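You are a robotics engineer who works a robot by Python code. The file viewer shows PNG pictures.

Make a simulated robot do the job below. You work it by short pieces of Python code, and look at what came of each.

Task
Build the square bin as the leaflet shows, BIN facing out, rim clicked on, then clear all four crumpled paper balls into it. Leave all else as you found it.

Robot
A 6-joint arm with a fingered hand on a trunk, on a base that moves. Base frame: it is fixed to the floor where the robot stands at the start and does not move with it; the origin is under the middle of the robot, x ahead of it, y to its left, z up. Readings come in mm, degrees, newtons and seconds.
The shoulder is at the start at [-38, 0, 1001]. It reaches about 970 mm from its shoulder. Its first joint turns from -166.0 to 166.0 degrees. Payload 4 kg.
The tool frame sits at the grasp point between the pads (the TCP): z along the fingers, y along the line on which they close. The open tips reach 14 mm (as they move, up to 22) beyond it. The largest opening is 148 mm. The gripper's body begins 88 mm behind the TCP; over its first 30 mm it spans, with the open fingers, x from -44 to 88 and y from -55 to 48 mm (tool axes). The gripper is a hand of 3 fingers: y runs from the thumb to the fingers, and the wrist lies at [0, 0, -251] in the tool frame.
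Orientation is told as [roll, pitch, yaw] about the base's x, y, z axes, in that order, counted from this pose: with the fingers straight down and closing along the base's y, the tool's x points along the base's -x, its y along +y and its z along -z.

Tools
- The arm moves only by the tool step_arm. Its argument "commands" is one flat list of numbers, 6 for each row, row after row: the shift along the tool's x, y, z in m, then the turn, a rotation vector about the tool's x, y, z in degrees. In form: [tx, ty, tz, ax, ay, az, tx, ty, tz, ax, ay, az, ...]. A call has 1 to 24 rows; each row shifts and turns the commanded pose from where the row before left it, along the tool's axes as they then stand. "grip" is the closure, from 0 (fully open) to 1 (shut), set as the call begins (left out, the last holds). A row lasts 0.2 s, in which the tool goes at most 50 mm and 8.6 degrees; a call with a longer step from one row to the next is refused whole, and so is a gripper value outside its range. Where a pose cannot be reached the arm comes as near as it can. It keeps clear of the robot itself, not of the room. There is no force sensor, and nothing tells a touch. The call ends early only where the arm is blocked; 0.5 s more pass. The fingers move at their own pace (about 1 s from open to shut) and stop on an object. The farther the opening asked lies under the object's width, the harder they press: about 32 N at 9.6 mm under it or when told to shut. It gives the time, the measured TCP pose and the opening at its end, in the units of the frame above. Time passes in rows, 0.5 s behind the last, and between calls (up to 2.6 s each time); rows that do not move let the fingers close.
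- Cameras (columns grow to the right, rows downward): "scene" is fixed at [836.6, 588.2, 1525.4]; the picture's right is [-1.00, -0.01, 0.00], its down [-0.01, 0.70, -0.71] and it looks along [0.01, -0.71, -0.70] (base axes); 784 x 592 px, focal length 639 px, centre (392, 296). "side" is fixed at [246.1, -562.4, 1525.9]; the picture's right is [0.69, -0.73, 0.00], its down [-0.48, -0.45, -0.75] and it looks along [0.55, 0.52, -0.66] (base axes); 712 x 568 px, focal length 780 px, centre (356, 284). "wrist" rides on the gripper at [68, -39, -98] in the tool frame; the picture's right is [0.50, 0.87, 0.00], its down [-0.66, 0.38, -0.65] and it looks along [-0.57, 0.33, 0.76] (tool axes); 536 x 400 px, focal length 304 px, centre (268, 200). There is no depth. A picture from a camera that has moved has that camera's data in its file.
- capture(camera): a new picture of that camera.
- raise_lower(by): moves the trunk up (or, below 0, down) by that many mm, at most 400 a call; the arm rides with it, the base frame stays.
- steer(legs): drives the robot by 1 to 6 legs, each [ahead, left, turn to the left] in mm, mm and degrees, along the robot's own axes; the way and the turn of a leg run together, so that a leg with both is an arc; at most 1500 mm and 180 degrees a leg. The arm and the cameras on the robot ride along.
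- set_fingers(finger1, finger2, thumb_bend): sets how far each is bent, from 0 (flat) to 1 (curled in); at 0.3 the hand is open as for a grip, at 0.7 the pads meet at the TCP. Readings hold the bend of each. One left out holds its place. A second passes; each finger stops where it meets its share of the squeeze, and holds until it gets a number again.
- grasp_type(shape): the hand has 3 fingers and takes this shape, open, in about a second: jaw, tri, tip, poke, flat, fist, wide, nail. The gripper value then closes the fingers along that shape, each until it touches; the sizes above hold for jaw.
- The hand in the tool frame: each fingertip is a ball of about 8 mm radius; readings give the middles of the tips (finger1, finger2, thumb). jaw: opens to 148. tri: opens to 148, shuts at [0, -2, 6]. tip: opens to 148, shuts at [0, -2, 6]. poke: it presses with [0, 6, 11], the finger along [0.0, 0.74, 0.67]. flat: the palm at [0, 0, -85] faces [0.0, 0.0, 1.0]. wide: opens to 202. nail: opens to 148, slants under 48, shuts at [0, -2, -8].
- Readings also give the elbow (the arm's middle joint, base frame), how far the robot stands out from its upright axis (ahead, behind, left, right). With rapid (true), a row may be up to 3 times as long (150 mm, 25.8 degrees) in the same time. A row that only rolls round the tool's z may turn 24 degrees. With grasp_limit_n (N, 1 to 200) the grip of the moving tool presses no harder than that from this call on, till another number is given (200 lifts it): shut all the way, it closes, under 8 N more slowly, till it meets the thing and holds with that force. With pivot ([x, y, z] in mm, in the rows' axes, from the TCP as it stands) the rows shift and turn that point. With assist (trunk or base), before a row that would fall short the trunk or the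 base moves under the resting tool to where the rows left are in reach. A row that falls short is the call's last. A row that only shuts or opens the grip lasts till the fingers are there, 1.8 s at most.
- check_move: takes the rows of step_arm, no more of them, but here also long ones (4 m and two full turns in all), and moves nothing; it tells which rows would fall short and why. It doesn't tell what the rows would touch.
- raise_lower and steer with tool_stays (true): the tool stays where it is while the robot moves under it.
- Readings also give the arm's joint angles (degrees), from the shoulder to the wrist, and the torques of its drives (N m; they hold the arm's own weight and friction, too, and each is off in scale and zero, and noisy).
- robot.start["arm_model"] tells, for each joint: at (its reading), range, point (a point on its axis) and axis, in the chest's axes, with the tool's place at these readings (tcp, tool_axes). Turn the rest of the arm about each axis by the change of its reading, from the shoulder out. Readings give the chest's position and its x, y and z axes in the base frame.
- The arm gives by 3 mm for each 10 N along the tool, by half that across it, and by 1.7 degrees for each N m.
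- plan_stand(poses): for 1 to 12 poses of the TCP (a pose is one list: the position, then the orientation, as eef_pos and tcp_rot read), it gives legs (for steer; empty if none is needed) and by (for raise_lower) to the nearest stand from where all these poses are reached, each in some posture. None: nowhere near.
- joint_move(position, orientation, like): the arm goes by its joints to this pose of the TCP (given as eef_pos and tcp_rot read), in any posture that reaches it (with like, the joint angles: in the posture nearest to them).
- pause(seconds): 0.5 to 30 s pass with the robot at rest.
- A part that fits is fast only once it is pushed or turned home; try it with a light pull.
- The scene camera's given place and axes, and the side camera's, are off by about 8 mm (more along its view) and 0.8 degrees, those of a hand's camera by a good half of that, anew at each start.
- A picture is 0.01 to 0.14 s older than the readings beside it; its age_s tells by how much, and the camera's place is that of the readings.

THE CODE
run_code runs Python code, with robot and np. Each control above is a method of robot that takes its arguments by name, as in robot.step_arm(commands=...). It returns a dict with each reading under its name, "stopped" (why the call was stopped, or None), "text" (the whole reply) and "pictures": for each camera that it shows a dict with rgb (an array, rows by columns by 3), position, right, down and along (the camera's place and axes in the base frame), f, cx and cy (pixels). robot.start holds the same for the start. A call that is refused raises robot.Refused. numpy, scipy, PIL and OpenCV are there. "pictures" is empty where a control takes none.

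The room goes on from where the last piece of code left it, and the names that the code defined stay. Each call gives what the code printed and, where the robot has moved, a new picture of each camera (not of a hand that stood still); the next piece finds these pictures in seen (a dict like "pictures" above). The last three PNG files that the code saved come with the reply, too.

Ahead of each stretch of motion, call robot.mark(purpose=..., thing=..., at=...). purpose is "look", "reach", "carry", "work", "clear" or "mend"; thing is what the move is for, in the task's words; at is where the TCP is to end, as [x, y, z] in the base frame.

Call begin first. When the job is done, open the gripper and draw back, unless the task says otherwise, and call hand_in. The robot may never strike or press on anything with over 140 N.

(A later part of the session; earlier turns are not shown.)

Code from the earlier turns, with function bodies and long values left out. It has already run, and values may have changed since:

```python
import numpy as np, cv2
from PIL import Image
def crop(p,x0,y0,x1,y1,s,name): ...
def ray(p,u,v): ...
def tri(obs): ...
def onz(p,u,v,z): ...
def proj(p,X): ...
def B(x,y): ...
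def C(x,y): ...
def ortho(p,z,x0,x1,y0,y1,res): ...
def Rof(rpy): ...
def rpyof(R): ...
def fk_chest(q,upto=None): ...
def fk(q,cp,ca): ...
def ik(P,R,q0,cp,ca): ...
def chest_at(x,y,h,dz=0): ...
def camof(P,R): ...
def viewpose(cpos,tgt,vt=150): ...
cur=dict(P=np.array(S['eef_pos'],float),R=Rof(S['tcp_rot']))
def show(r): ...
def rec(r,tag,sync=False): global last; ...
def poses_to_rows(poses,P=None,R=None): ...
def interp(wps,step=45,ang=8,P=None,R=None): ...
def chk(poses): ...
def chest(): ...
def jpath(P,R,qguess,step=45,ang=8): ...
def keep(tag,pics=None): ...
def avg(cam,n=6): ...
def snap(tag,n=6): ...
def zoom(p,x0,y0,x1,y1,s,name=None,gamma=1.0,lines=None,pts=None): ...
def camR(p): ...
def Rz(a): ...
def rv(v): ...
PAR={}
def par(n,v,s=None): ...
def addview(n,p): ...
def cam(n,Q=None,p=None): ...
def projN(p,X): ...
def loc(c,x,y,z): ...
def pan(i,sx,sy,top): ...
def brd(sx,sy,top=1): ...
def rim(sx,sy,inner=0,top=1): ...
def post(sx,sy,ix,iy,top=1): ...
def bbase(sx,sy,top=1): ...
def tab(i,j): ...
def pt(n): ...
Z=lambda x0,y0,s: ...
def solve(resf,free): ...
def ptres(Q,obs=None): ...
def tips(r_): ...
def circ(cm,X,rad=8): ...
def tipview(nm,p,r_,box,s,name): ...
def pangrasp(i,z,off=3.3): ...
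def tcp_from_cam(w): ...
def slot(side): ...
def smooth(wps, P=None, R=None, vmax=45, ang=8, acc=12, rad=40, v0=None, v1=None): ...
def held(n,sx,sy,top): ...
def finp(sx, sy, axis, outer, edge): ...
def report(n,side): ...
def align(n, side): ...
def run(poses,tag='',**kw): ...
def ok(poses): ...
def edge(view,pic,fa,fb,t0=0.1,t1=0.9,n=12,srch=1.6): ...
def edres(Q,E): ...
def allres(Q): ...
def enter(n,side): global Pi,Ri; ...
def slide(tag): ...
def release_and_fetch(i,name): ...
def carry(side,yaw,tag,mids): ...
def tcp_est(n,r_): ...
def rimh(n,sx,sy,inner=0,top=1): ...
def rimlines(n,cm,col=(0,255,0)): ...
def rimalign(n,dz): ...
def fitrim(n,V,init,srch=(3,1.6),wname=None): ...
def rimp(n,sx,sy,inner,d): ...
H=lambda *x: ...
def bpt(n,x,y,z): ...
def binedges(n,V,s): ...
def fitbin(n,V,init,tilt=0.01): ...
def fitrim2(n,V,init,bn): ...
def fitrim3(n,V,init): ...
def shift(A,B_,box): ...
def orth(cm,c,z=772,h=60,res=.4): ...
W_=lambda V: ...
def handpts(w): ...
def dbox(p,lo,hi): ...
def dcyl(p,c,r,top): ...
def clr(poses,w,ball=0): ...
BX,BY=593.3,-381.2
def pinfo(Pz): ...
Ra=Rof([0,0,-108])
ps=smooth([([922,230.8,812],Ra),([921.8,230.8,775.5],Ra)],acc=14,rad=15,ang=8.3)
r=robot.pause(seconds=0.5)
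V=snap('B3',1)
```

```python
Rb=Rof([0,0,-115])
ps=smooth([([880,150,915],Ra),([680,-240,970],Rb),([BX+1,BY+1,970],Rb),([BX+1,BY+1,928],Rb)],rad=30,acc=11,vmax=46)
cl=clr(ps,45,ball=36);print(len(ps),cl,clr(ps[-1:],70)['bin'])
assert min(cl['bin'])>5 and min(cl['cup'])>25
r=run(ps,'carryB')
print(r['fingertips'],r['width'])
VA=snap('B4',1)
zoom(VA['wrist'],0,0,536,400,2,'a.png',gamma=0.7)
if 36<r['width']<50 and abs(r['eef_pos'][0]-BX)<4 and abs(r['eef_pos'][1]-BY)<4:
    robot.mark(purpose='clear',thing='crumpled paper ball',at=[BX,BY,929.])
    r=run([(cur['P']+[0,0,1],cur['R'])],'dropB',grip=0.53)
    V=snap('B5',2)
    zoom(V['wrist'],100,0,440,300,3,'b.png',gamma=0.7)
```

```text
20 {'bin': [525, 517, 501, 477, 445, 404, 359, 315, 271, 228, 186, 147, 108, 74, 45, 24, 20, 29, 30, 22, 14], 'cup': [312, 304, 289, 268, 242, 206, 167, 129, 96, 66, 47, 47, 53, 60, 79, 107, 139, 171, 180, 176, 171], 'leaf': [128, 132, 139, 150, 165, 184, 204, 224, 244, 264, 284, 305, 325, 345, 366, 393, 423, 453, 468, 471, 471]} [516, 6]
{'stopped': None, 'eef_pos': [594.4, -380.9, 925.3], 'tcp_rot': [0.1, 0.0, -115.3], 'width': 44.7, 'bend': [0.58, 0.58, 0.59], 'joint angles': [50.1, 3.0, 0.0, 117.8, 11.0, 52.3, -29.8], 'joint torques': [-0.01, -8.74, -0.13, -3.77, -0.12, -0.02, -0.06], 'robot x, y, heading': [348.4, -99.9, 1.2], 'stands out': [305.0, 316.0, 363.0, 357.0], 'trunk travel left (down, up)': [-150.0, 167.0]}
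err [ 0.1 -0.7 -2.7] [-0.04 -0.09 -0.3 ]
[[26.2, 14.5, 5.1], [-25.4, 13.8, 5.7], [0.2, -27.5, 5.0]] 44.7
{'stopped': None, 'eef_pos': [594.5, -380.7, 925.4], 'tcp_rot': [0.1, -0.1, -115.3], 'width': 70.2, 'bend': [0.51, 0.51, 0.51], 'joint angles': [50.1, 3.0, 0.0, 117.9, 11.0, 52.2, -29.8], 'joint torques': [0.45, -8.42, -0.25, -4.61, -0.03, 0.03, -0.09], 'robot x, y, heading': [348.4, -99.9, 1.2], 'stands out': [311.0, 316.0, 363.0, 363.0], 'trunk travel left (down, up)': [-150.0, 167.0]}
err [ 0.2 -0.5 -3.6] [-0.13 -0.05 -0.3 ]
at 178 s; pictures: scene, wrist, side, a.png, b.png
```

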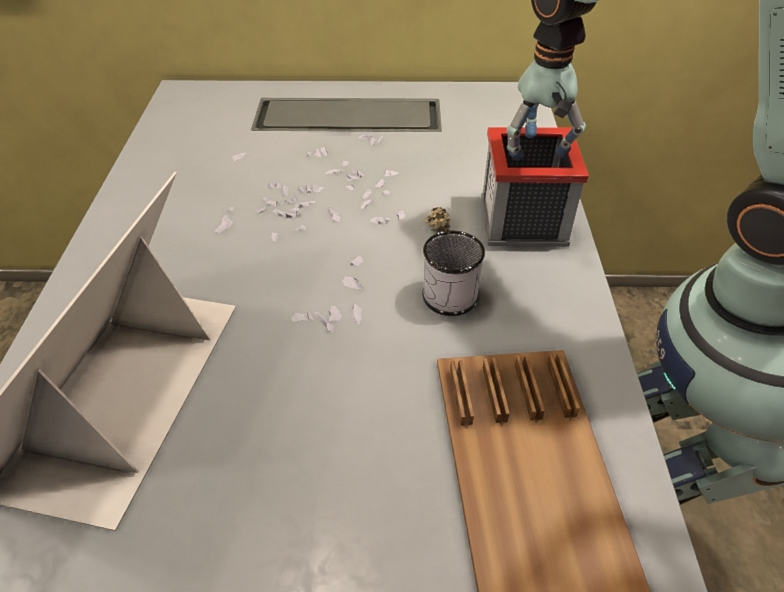

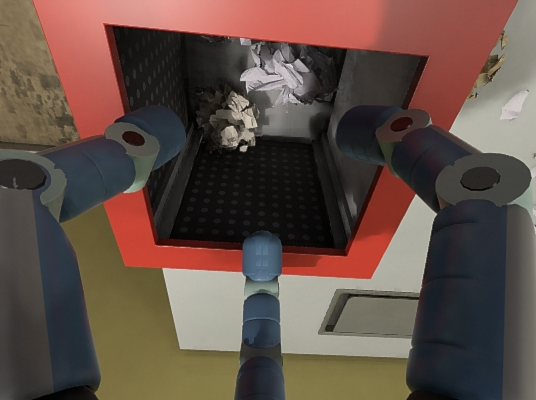

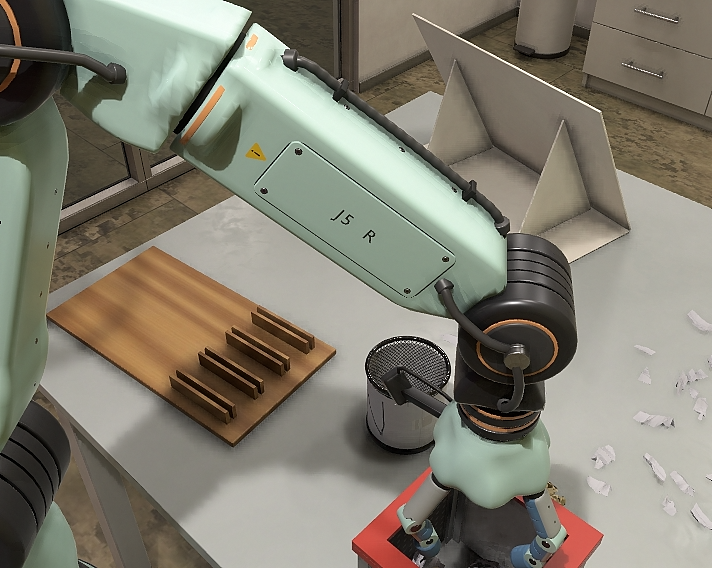

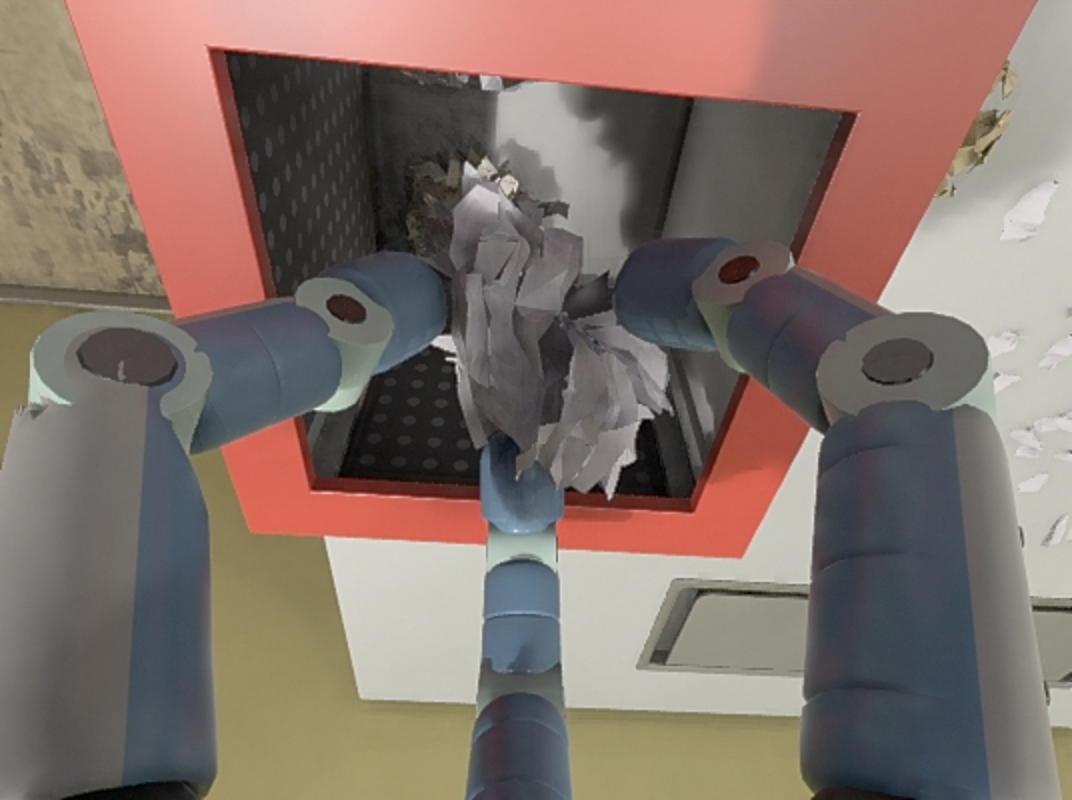

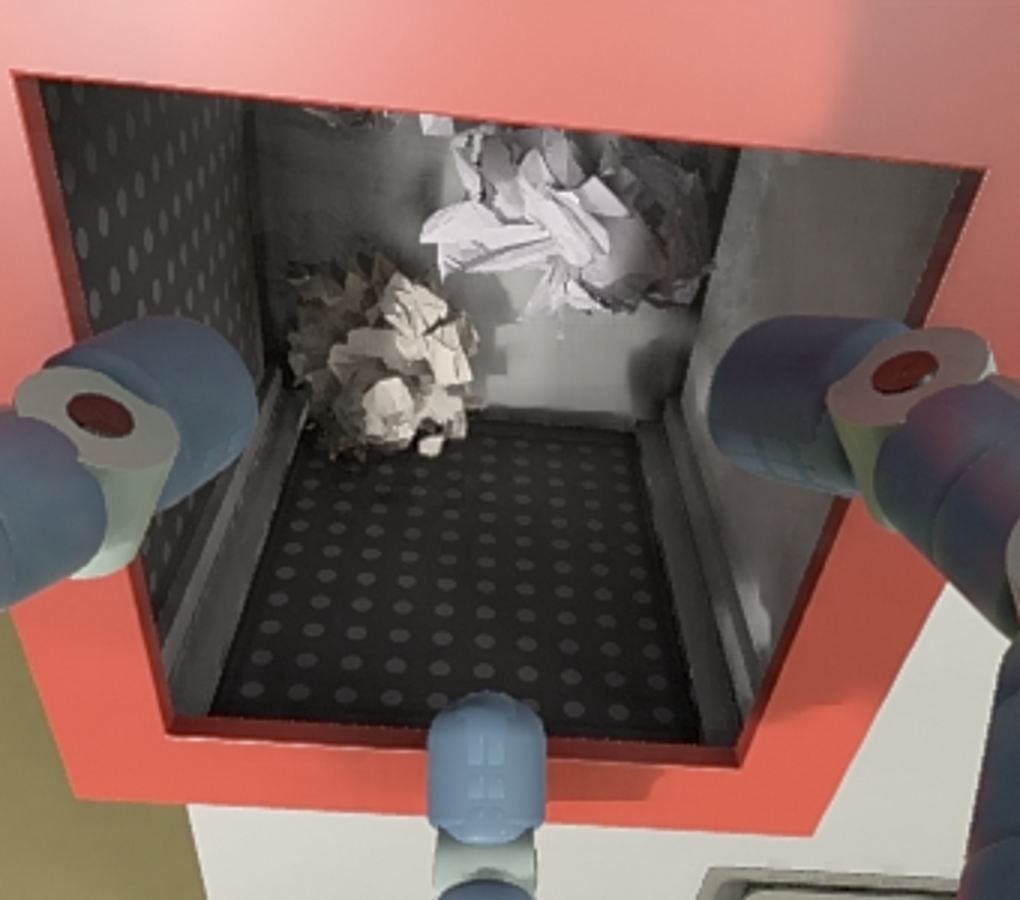

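```python
for s,d in [((401,216),(598,486)),((379,220),(602,457))]: print(tri([(cam('scene'),*s),(cam('side'),*d)]))
print([onz(cam('scene'),u,v,755).round(0) for u,v in [(397,212),(405,212),(405,221),(398,220)]])
for yaw in (-135,-140,-150,-160):
    Ra=Rof([0,0,yaw])
    ps=smooth([([BX+1,BY+1,958],Rb),([759,-365,958],Ra),([759,-365,860],Ra)],rad=25,acc=13,vmax=45)
    cl=clr(ps+[(np.array([759,-365,z]),Ra) for z in(840,820,800,775)],86);print(yaw,len(ps),cl['bin'],min(cl['cup']))
```

```text
(array([ 830.5, -398.7,  751.2]), [0.2, 0.2])
(array([ 871.7, -382.1,  752.2]), [2.0, 2.0])
[array([ 838., -406.,  755.]), array([ 822., -406.,  755.]), array([ 823., -378.,  755.]), array([ 836., -381.,  755.])]
-135 10 [2, 12, 25, 30, 29, 29, 43, 35, 21, 17, 17, 17, 17, 17, 17] 46
-140 10 [2, 12, 25, 30, 29, 29, 46, 38, 26, 23, 23, 23, 23, 23, 23] 50
-150 10 [2, 14, 26, 30, 29, 29, 47, 50, 37, 34, 34, 34, 34, 34, 34] 60
-160 11 [2, 14, 27, 29, 29, 29, 32, 48, 43, 27, 23, 23, 23, 23, 23, 23] 61
at 178 s; pictures: none, as the robot has not moved
```

```python
Ra=Rof([0,0,-146])
ps=smooth([([BX+1,BY+1,958],Rb),([759,-364.5,958],Ra),([759,-364.5,855],Ra)],rad=25,acc=13,vmax=45)
robot.mark(purpose='reach',thing='crumpled paper ball',at=[759.,-365.,775.])
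r=run(ps,'toC',grip=0.42)
V=snap('C0',3)
c=cam('wrist',p=V['wrist'])
zoom(V['wrist'],0,0,536,400,2,'a.png',pts=[proj(c,[758.5,-365.5,769])])
zoom(V['scene'],380,90,540,250,5,'b.png')
```

```text
{'stopped': None, 'eef_pos': [757.5, -366.5, 851.6], 'tcp_rot': [-0.1, 0.1, -146.3], 'width': 84.5, 'bend': [0.47, 0.47, 0.47], 'joint angles': [33.7, 23.3, 0.0, 97.2, 8.3, 50.4, 19.0], 'joint torques': [0.58, -13.64, -0.53, -3.69, 0.1, -0.01, -0.14], 'robot x, y, heading': [348.4, -99.9, 1.2], 'stands out': [486.0, 316.0, 363.0, 351.0], 'trunk travel left (down, up)': [-150.0, 167.0]}
err [-1.5 -2.  -3.4] [ 0.14 -0.03 -0.3 ]
at 181 s; pictures: scene, wrist, side, a.png, b.png
```

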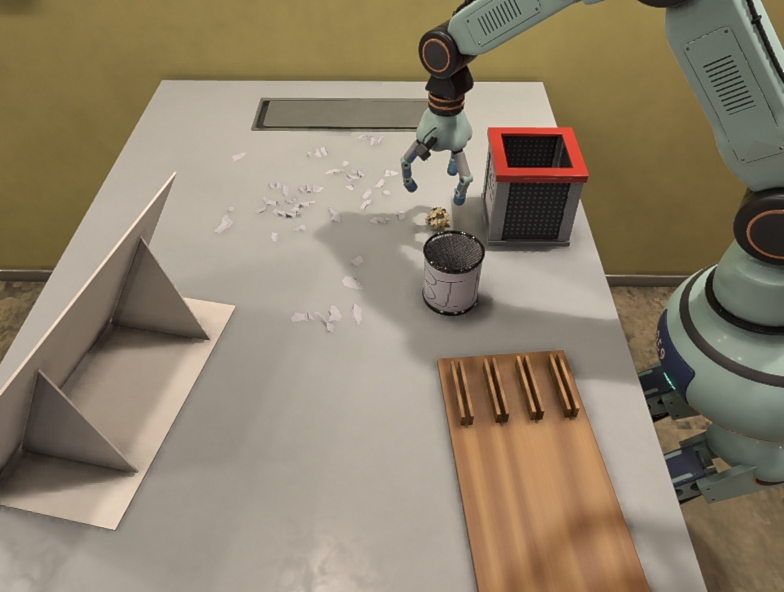

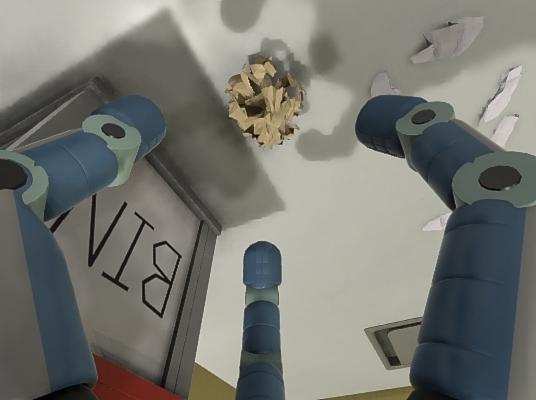

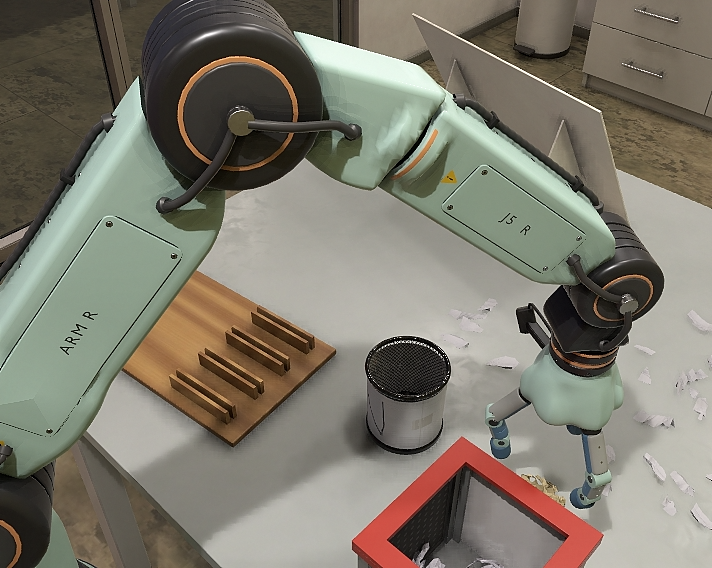

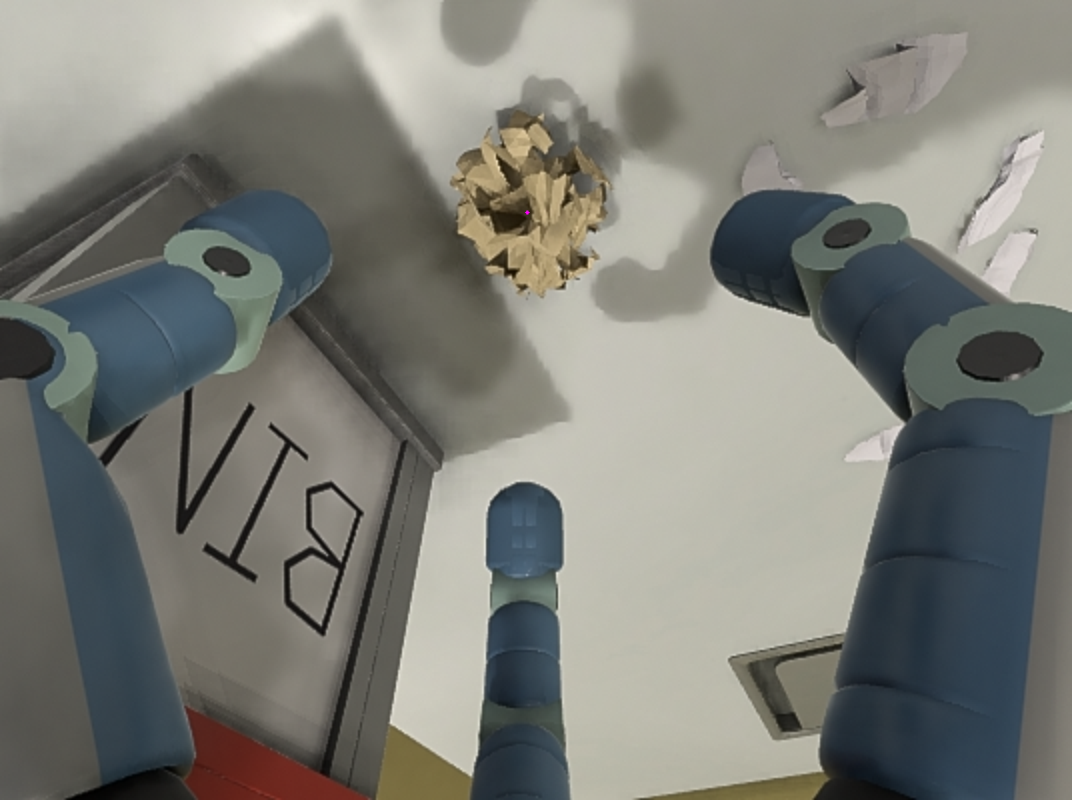

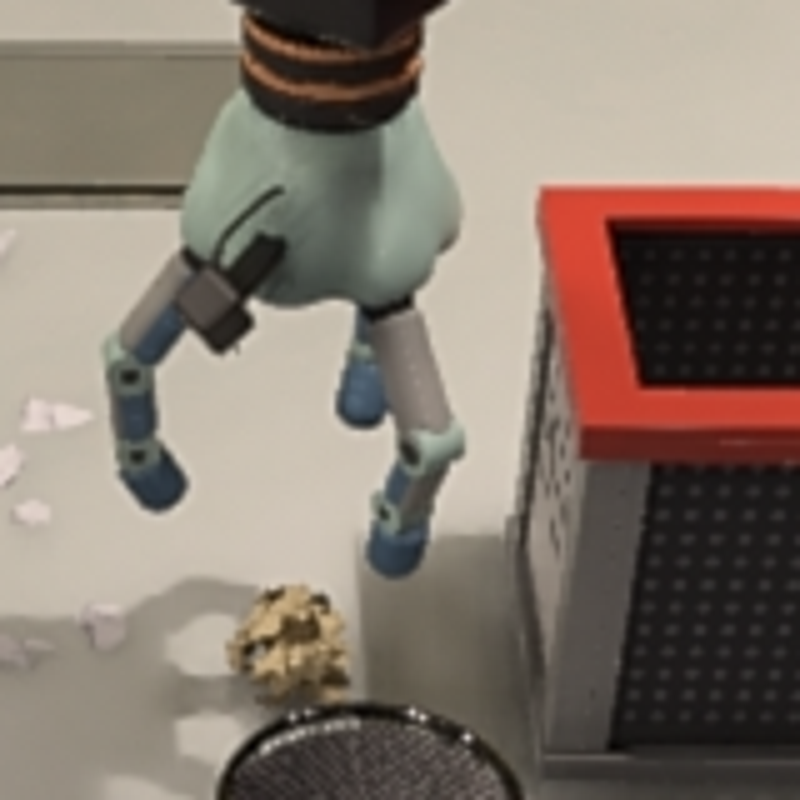

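```python
ol=np.array([(520,111),(545,117),(578,147),(608,182),(605,222),(597,262),(542,296),(492,280),(458,232),(451,180),(460,155),(488,130)])/2
ce,an=pinfo(np.array([onz(c,u,v,770) for u,v in ol]))
print(tri([(cam('scene'),438,219),(c,265,103)]))
assert np.linalg.norm(ce-[759,-365])<6
ps=smooth([([ce[0]+0.8,ce[1]+1.5,776],Ra)],acc=11)
r=run(ps,'downC',grip=0.47)
print(tips(r).round(1))
assert 768.5<r['eef_pos'][2]<776
r=run([(cur['P'].copy(),Ra)],'gripC',grip=1.0,grasp_limit_n=3)
print(r['time'],r['fingertips'],r['width'])
V=snap('C1',2)
zoom(V['wrist'],0,0,536,400,2,'a.png')
zoom(V['scene'],380,120,520,250,6,'b.png')
```

```text
centre [ 759.5 -365.6] axis 78 len 59.0 wid 49.0
(array([ 760.5, -362.9,  772.1]), [0.2, 0.2])
{'stopped': None, 'eef_pos': [760.3, -364.2, 772.3], 'tcp_rot': [-0.1, 0.1, -146.3], 'width': 78.1, 'bend': [0.49, 0.49, 0.49], 'joint angles': [32.6, 30.8, 0.0, 99.1, 9.5, 40.9, 18.2], 'joint torques': [0.61, -14.53, -0.34, -3.88, 0.14, -0.04, -0.04], 'robot x, y, heading': [348.4, -99.9, 1.2], 'stands out': [486.0, 316.0, 363.0, 349.0], 'trunk travel left (down, up)': [-150.0, 167.0]}
err [-0.  -0.1 -3.7] [ 0.14 -0.03 -0.3 ]
[[ 806.7 -361.8  766. ]
 [ 739.  -405.3  766.4]
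 [ 734.5 -325.1  766.6]]
{'stopped': None, 'eef_pos': [760.3, -364.1, 772.5], 'tcp_rot': [-0.1, 0.1, -146.3], 'width': 50.0, 'bend': [0.57, 0.57, 0.56], 'joint angles': [32.6, 30.8, 0.0, 99.2, 9.5, 40.9, 18.2], 'joint torques': [0.64, -14.06, -0.29, -3.81, 0.05, -0.06, -0.2], 'robot x, y, heading': [348.4, -99.9, 1.2], 'stands out': [479.0, 316.0, 363.0, 342.0], 'trunk travel left (down, up)': [-150.0, 167.0]}
err [-0.  -0.  -3.5] [ 0.14 -0.03 -0.3 ]
183.5 [[29.1, 16.2, 6.6], [-26.4, 15.4, 5.7], [-0.4, -33.7, 6.3]] 50.0
at 183 s; pictures: scene, wrist, side, a.png, b.png
```

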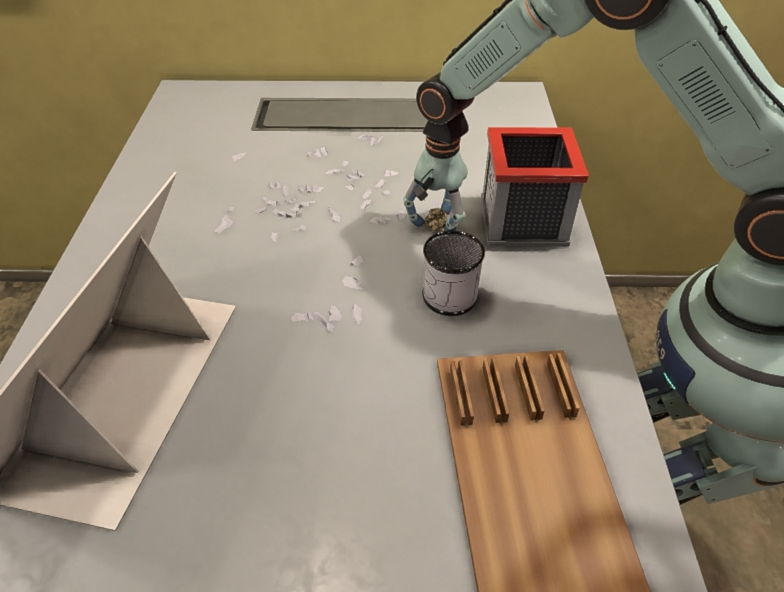

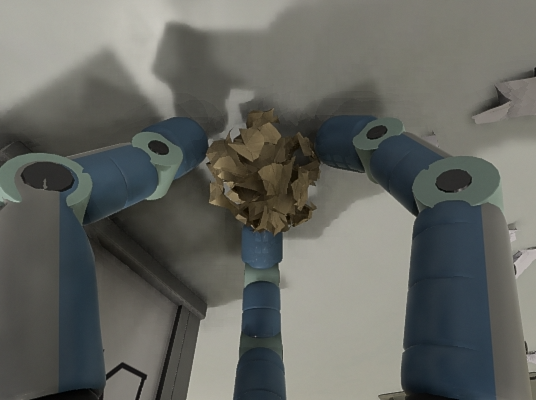

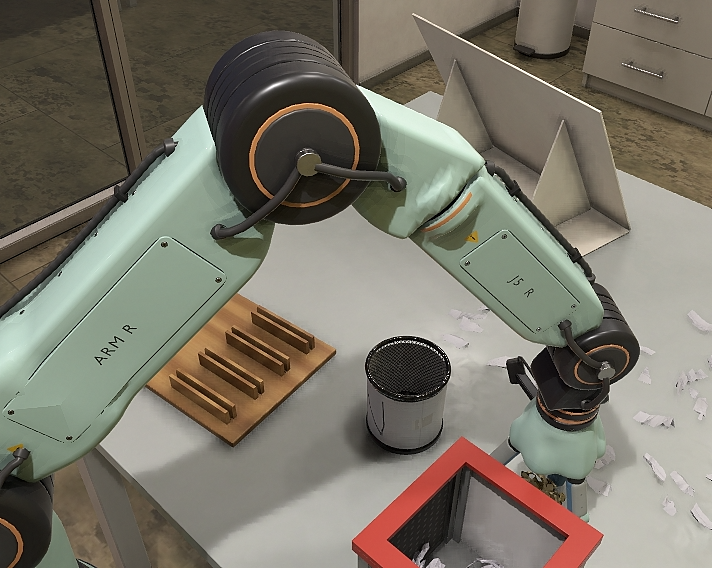

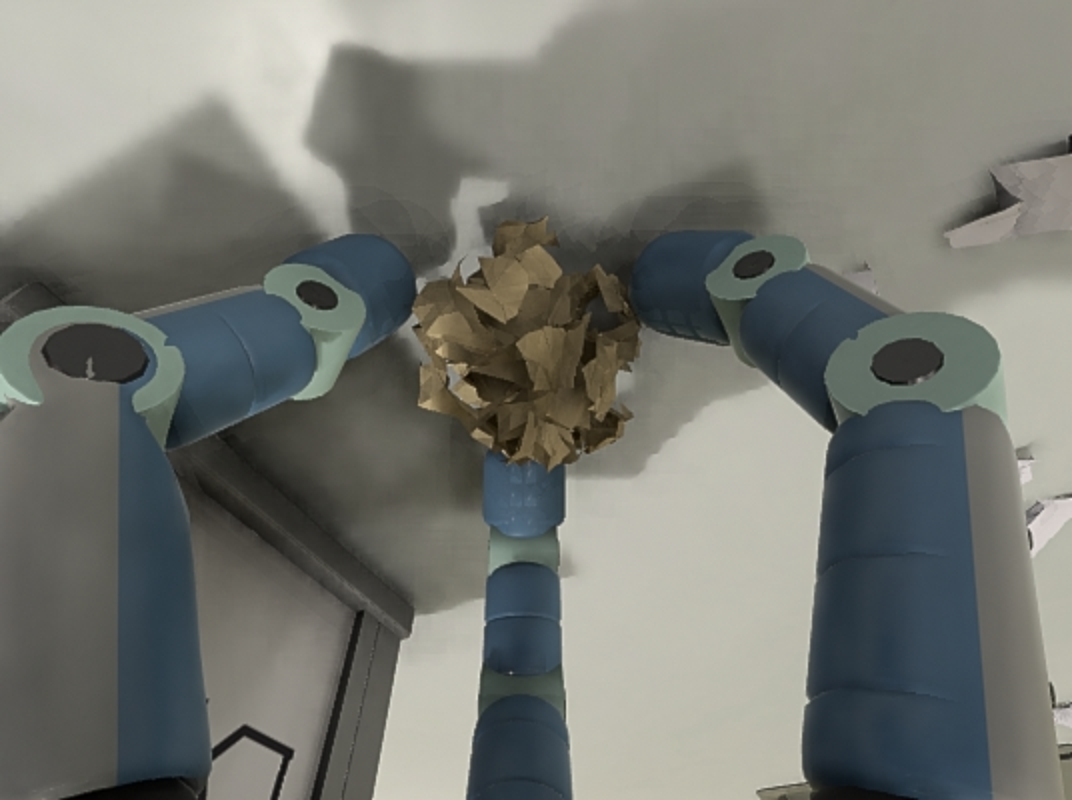

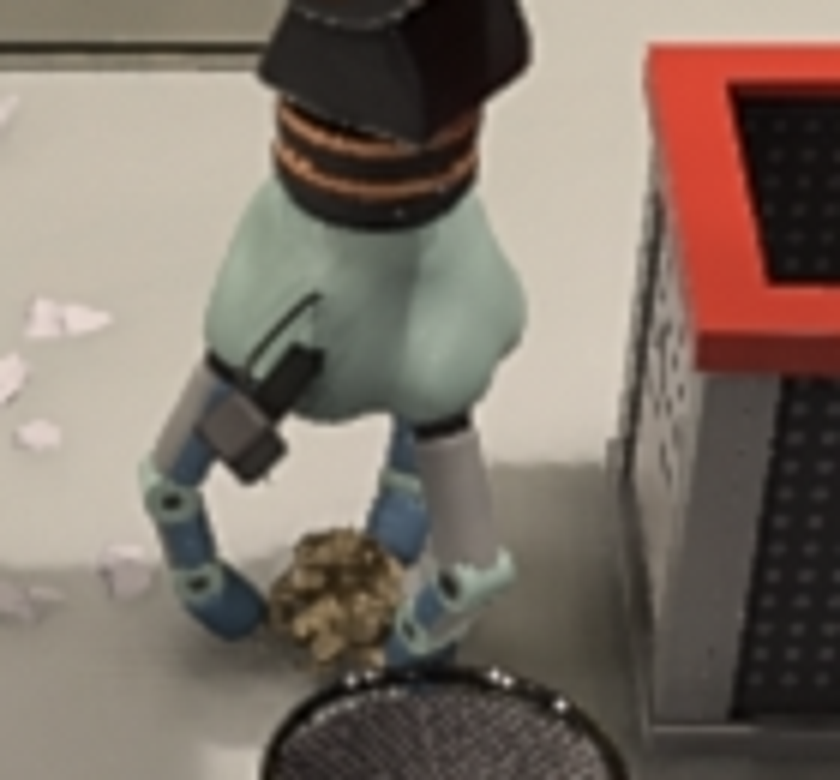

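```python
Rb=Ra
ps=smooth([([760,-364,962],Ra),([BX+1,BY+1,962],Rb),([BX+1,BY+1,928],Rb)],rad=28,acc=9,vmax=42)
cl=clr(ps,52,ball=29);print(len(ps),cl['bin'],min(cl['cup']),clr(ps[-1:],68)['bin'])
assert min(cl['bin'])>5 and min(cl['cup'])>25
robot.mark(purpose='carry',thing='crumpled paper ball',at=[BX,BY,928.])
r=run(ps,'carryC')
print(r['fingertips'],r['width'])
VA=snap('C2',1)
zoom(VA['wrist'],0,0,536,400,2,'a.png',gamma=0.7)
if 38<r['width']<56 and abs(r['eef_pos'][0]-BX)<4 and abs(r['eef_pos'][1]-BY)<4:
    robot.mark(purpose='clear',thing='crumpled paper ball',at=[BX,BY,929.])
    r=run([(cur['P']+[0,0,1],cur['R'])],'dropC',grip=0.54)
    V=snap('C3',2)
    zoom(V['wrist'],100,0,440,300,3,'b.png',gamma=0.7)
```

```text
13 [37, 37, 39, 40, 40, 46, 60, 48, 23, 19, 30, 26, 18, 10] 56 [35, 6]
{'stopped': None, 'eef_pos': [593.0, -382.5, 925.4], 'tcp_rot': [-0.1, 0.1, -146.3], 'width': 47.8, 'bend': [0.57, 0.58, 0.57], 'joint angles': [50.4, 3.4, 0.0, 117.6, 11.2, 52.3, 0.7], 'joint torques': [0.33, -8.87, 0.16, -4.06, -0.1, -0.01, -0.05], 'robot x, y, heading': [348.4, -99.9, 1.2], 'stands out': [312.0, 316.0, 363.0, 355.0], 'trunk travel left (down, up)': [-150.0, 167.0]}
err [-1.3 -2.3 -2.6] [ 0.14 -0.03 -0.3 ]
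[[27.7, 15.7, 5.2], [-26.1, 15.1, 5.0], [-0.3, -30.6, 5.5]] 47.8
{'stopped': None, 'eef_pos': [593.6, -382.7, 925.6], 'tcp_rot': [-0.1, 0.1, -146.3], 'width': 67.9, 'bend': [0.52, 0.52, 0.52], 'joint angles': [50.4, 3.3, 0.0, 117.6, 11.1, 52.5, 0.7], 'joint torques': [0.76, -9.1, -0.15, -4.32, 0.01, 0.12, -0.14], 'robot x, y, heading': [348.4, -99.9, 1.2], 'stands out': [318.0, 316.0, 363.0, 360.0], 'trunk travel left (down, up)': [-150.0, 167.0]}
err [-0.7 -2.5 -3.4] [ 0.14 -0.03 -0.3 ]
at 188 s; pictures: scene, wrist, side, a.png, b.png
```

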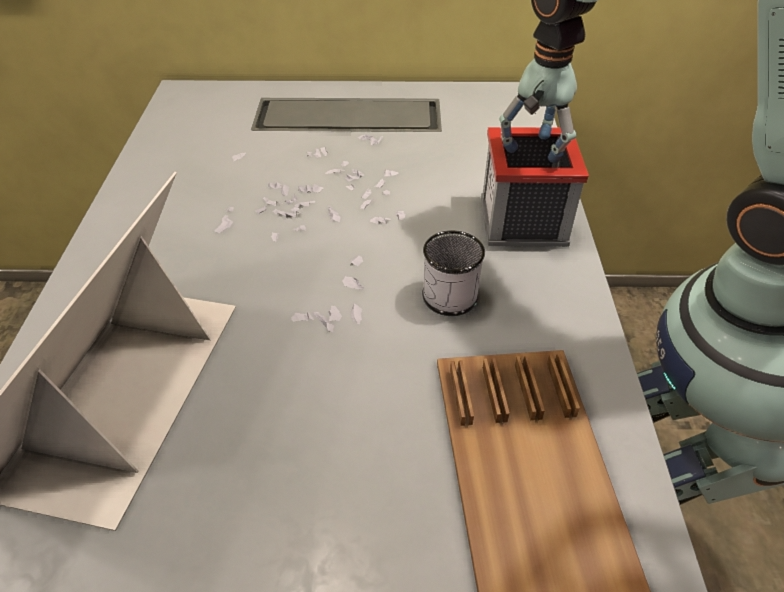

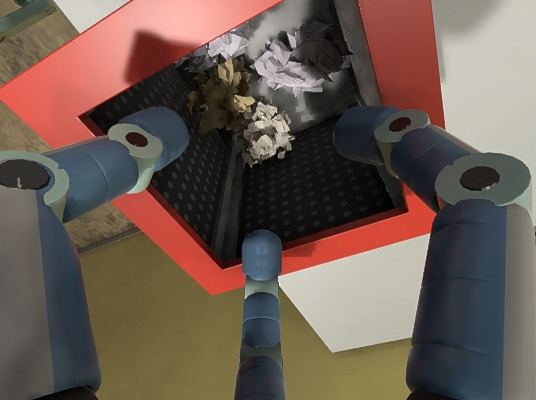

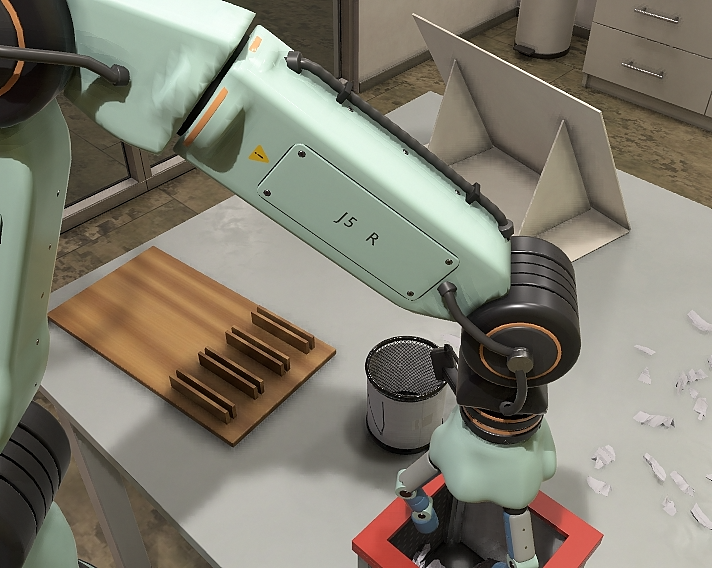

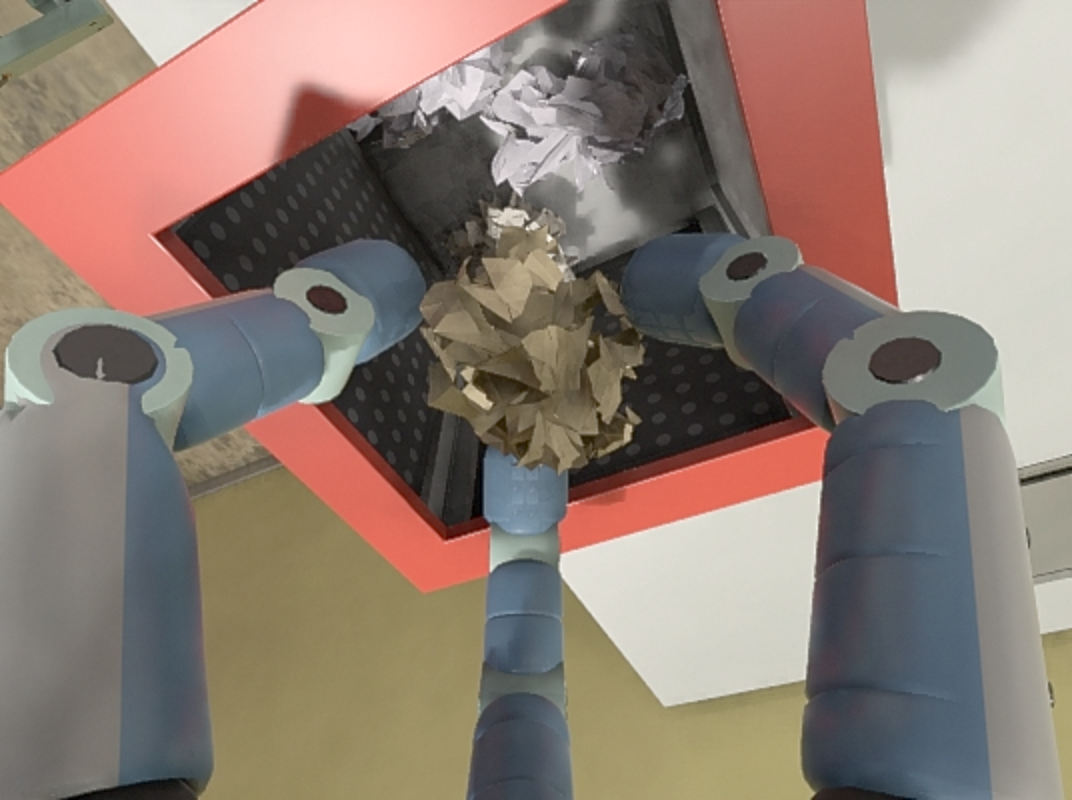

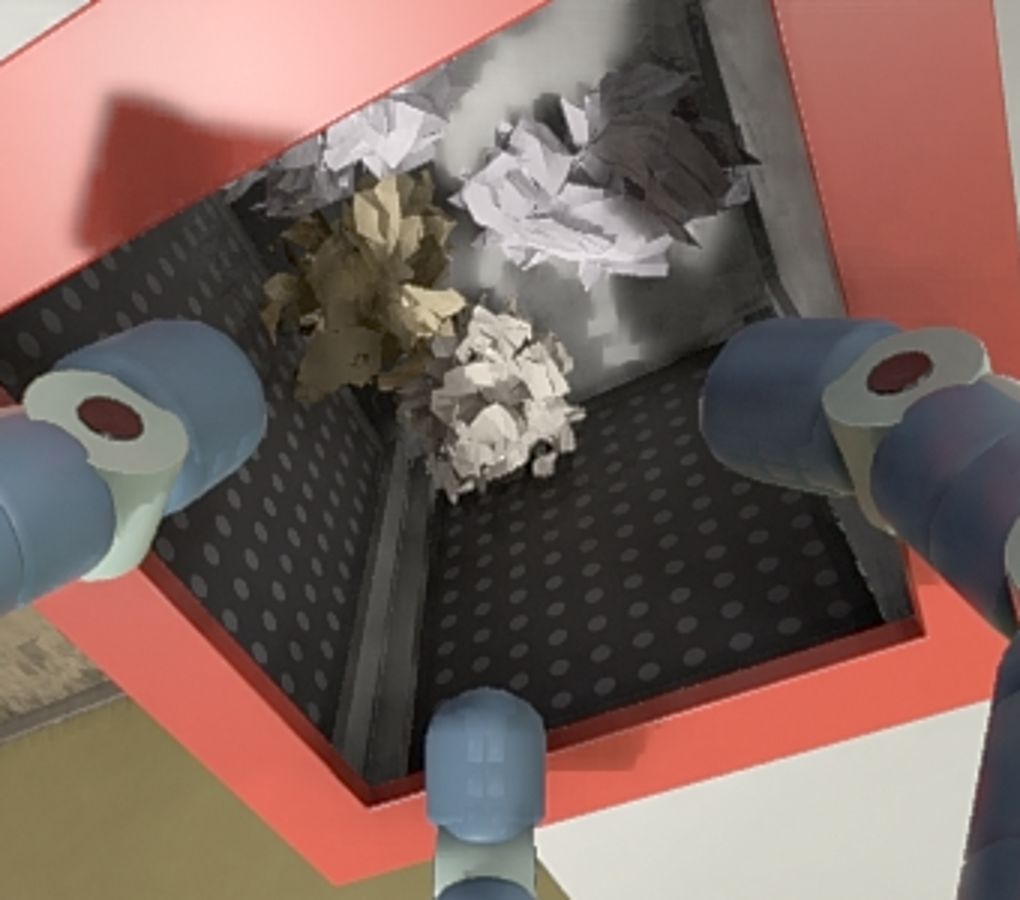

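```python
ps=smooth([([BX+1,BY+1,975],Rb),([600,-405,1050],Rb)],rad=25,acc=14,vmax=40)
print(len(ps),ok(ps))
robot.mark(purpose='clear',thing='square bin',at=[600.,-405.,1050.])
r=run(ps,'clear',grip=0.0)
V=snap('end',6)
fitrim3('x',V,PAR['r34'])
zoom(V['wrist'],100,0,440,260,3,'a.png',gamma=0.7)
s0=np.asarray(robot.start['pictures']['scene']['rgb']).astype(np.uint8);s1=np.asarray(V['scene']['rgb']).astype(np.uint8)
Image.fromarray(np.hstack([s0,s1])).save('b.png')
zoom(V['scene'],460,100,620,260,5,'c.png')
```

```text
6 every row is in reach
{'stopped': None, 'eef_pos': [599.9, -405.2, 1047.7], 'tcp_rot': [-0.1, 0.1, -146.3], 'width': 146.0, 'bend': [0.3, 0.3, 0.31], 'joint angles': [54.8, -0.2, 0.0, 101.0, 9.8, 72.9, 0.3], 'joint torques': [-0.18, -8.14, -0.37, -4.99, -0.05, -0.06, -0.02], 'robot x, y, heading': [348.4, -99.9, 1.2], 'stands out': [339.0, 316.0, 363.0, 397.0], 'trunk travel left (down, up)': [-150.0, 167.0]}
err [-0.1 -0.2 -2.3] [ 0.14 -0.03 -0.3 ]
x vs bin [-0.32 -0.85  6.36  0.04 -0.08 -0.29] sd [0.19 0.11 0.12 0.11 0.18 0.11] [12, 6, 12, 2, 12, 12, 12, 12, 12, 12] [0.03, -0.13, -0.02, 0.02, 0.05, -0.15, -0.23, 0.17, 0.12]
at 189 s; pictures: scene, wrist, side, a.png, b.png, c.png
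```

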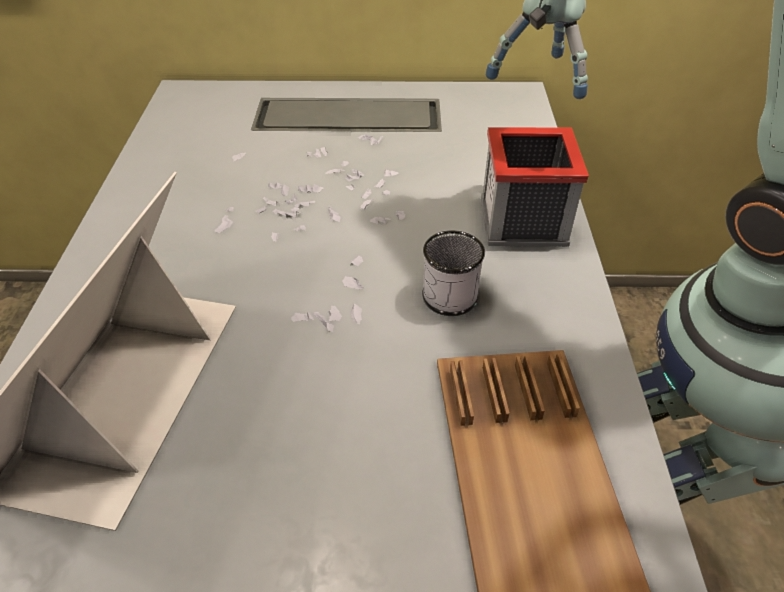

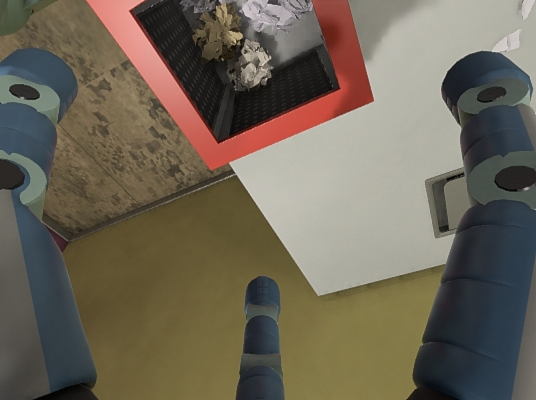

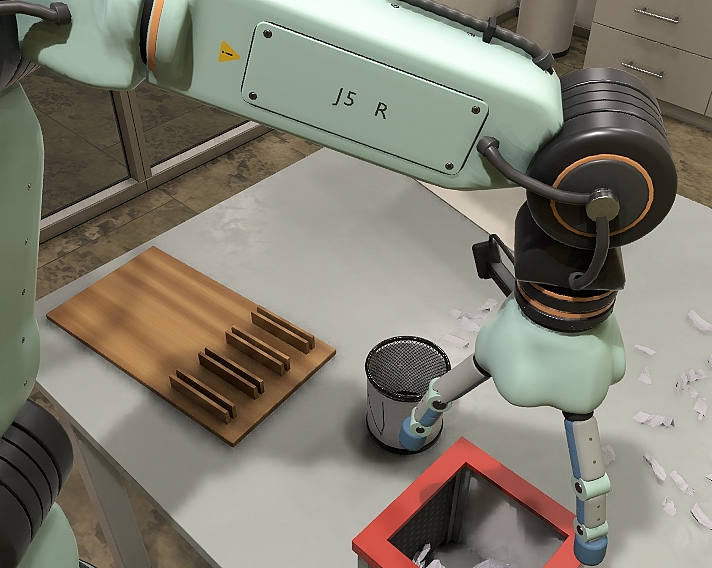

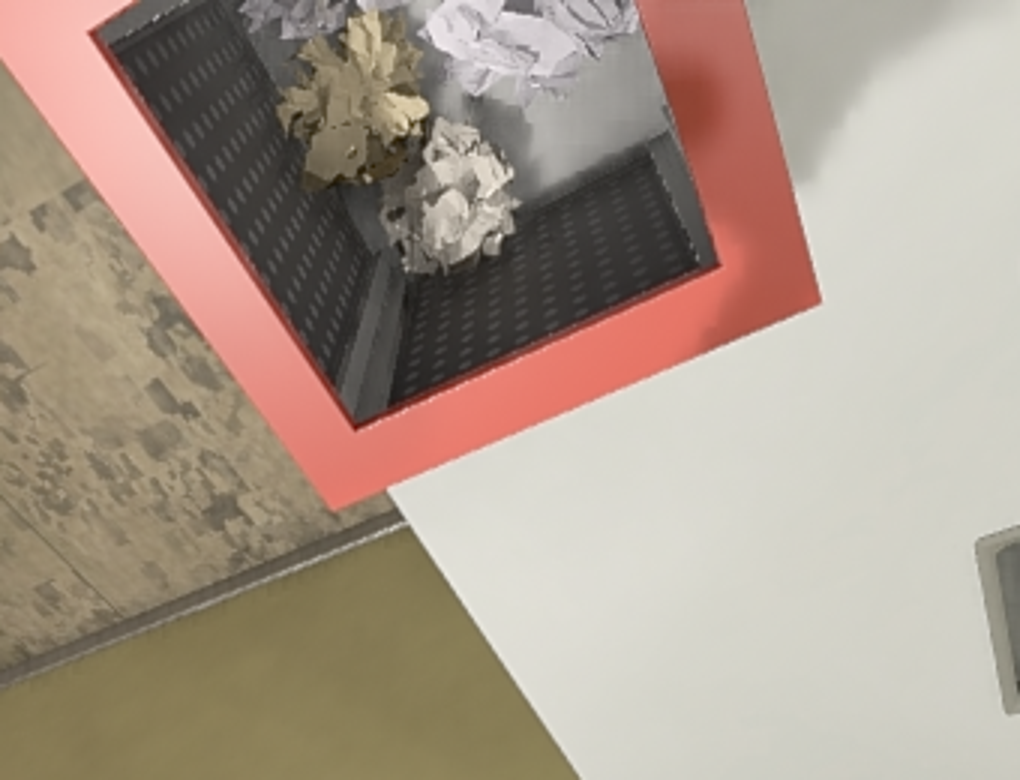

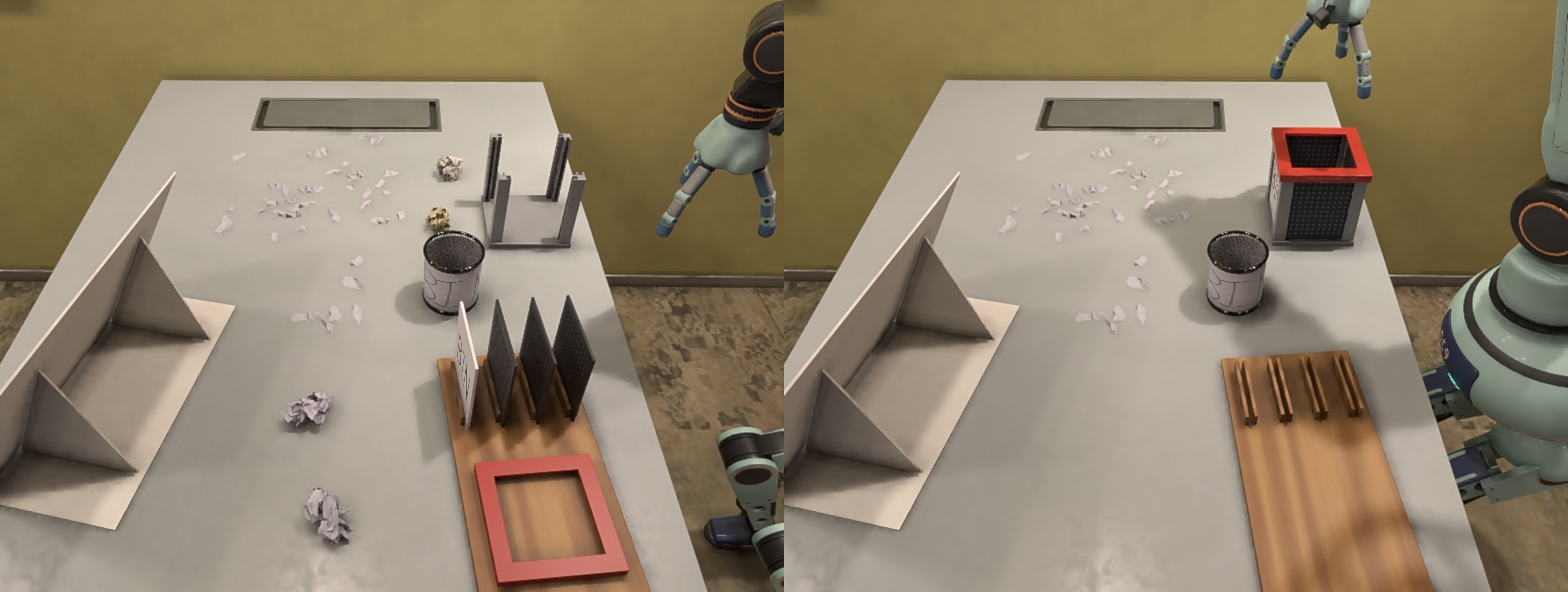

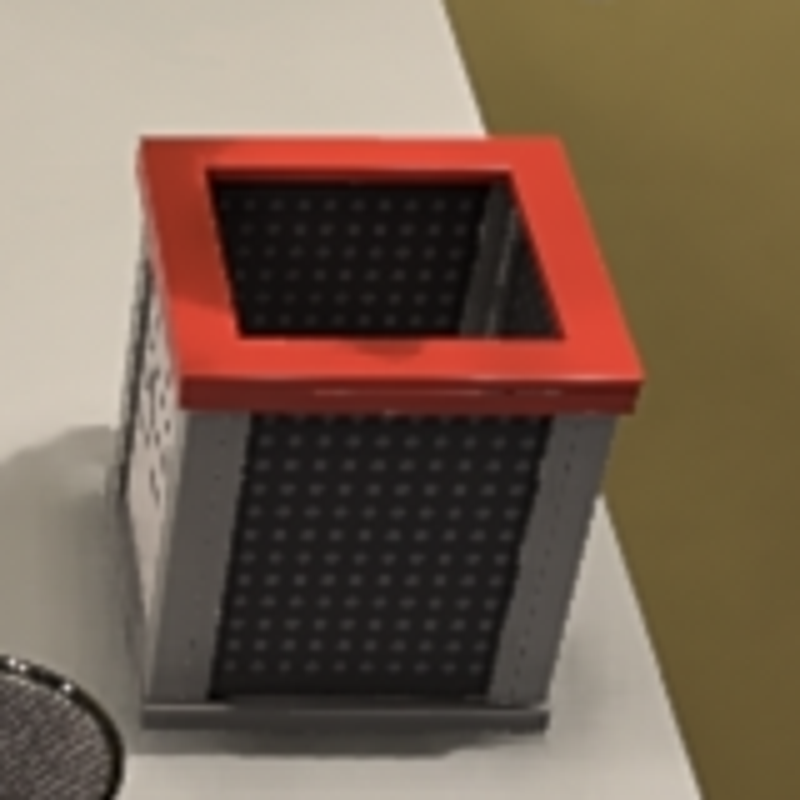

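Request:
hand_in()

```text
Handed in.
```

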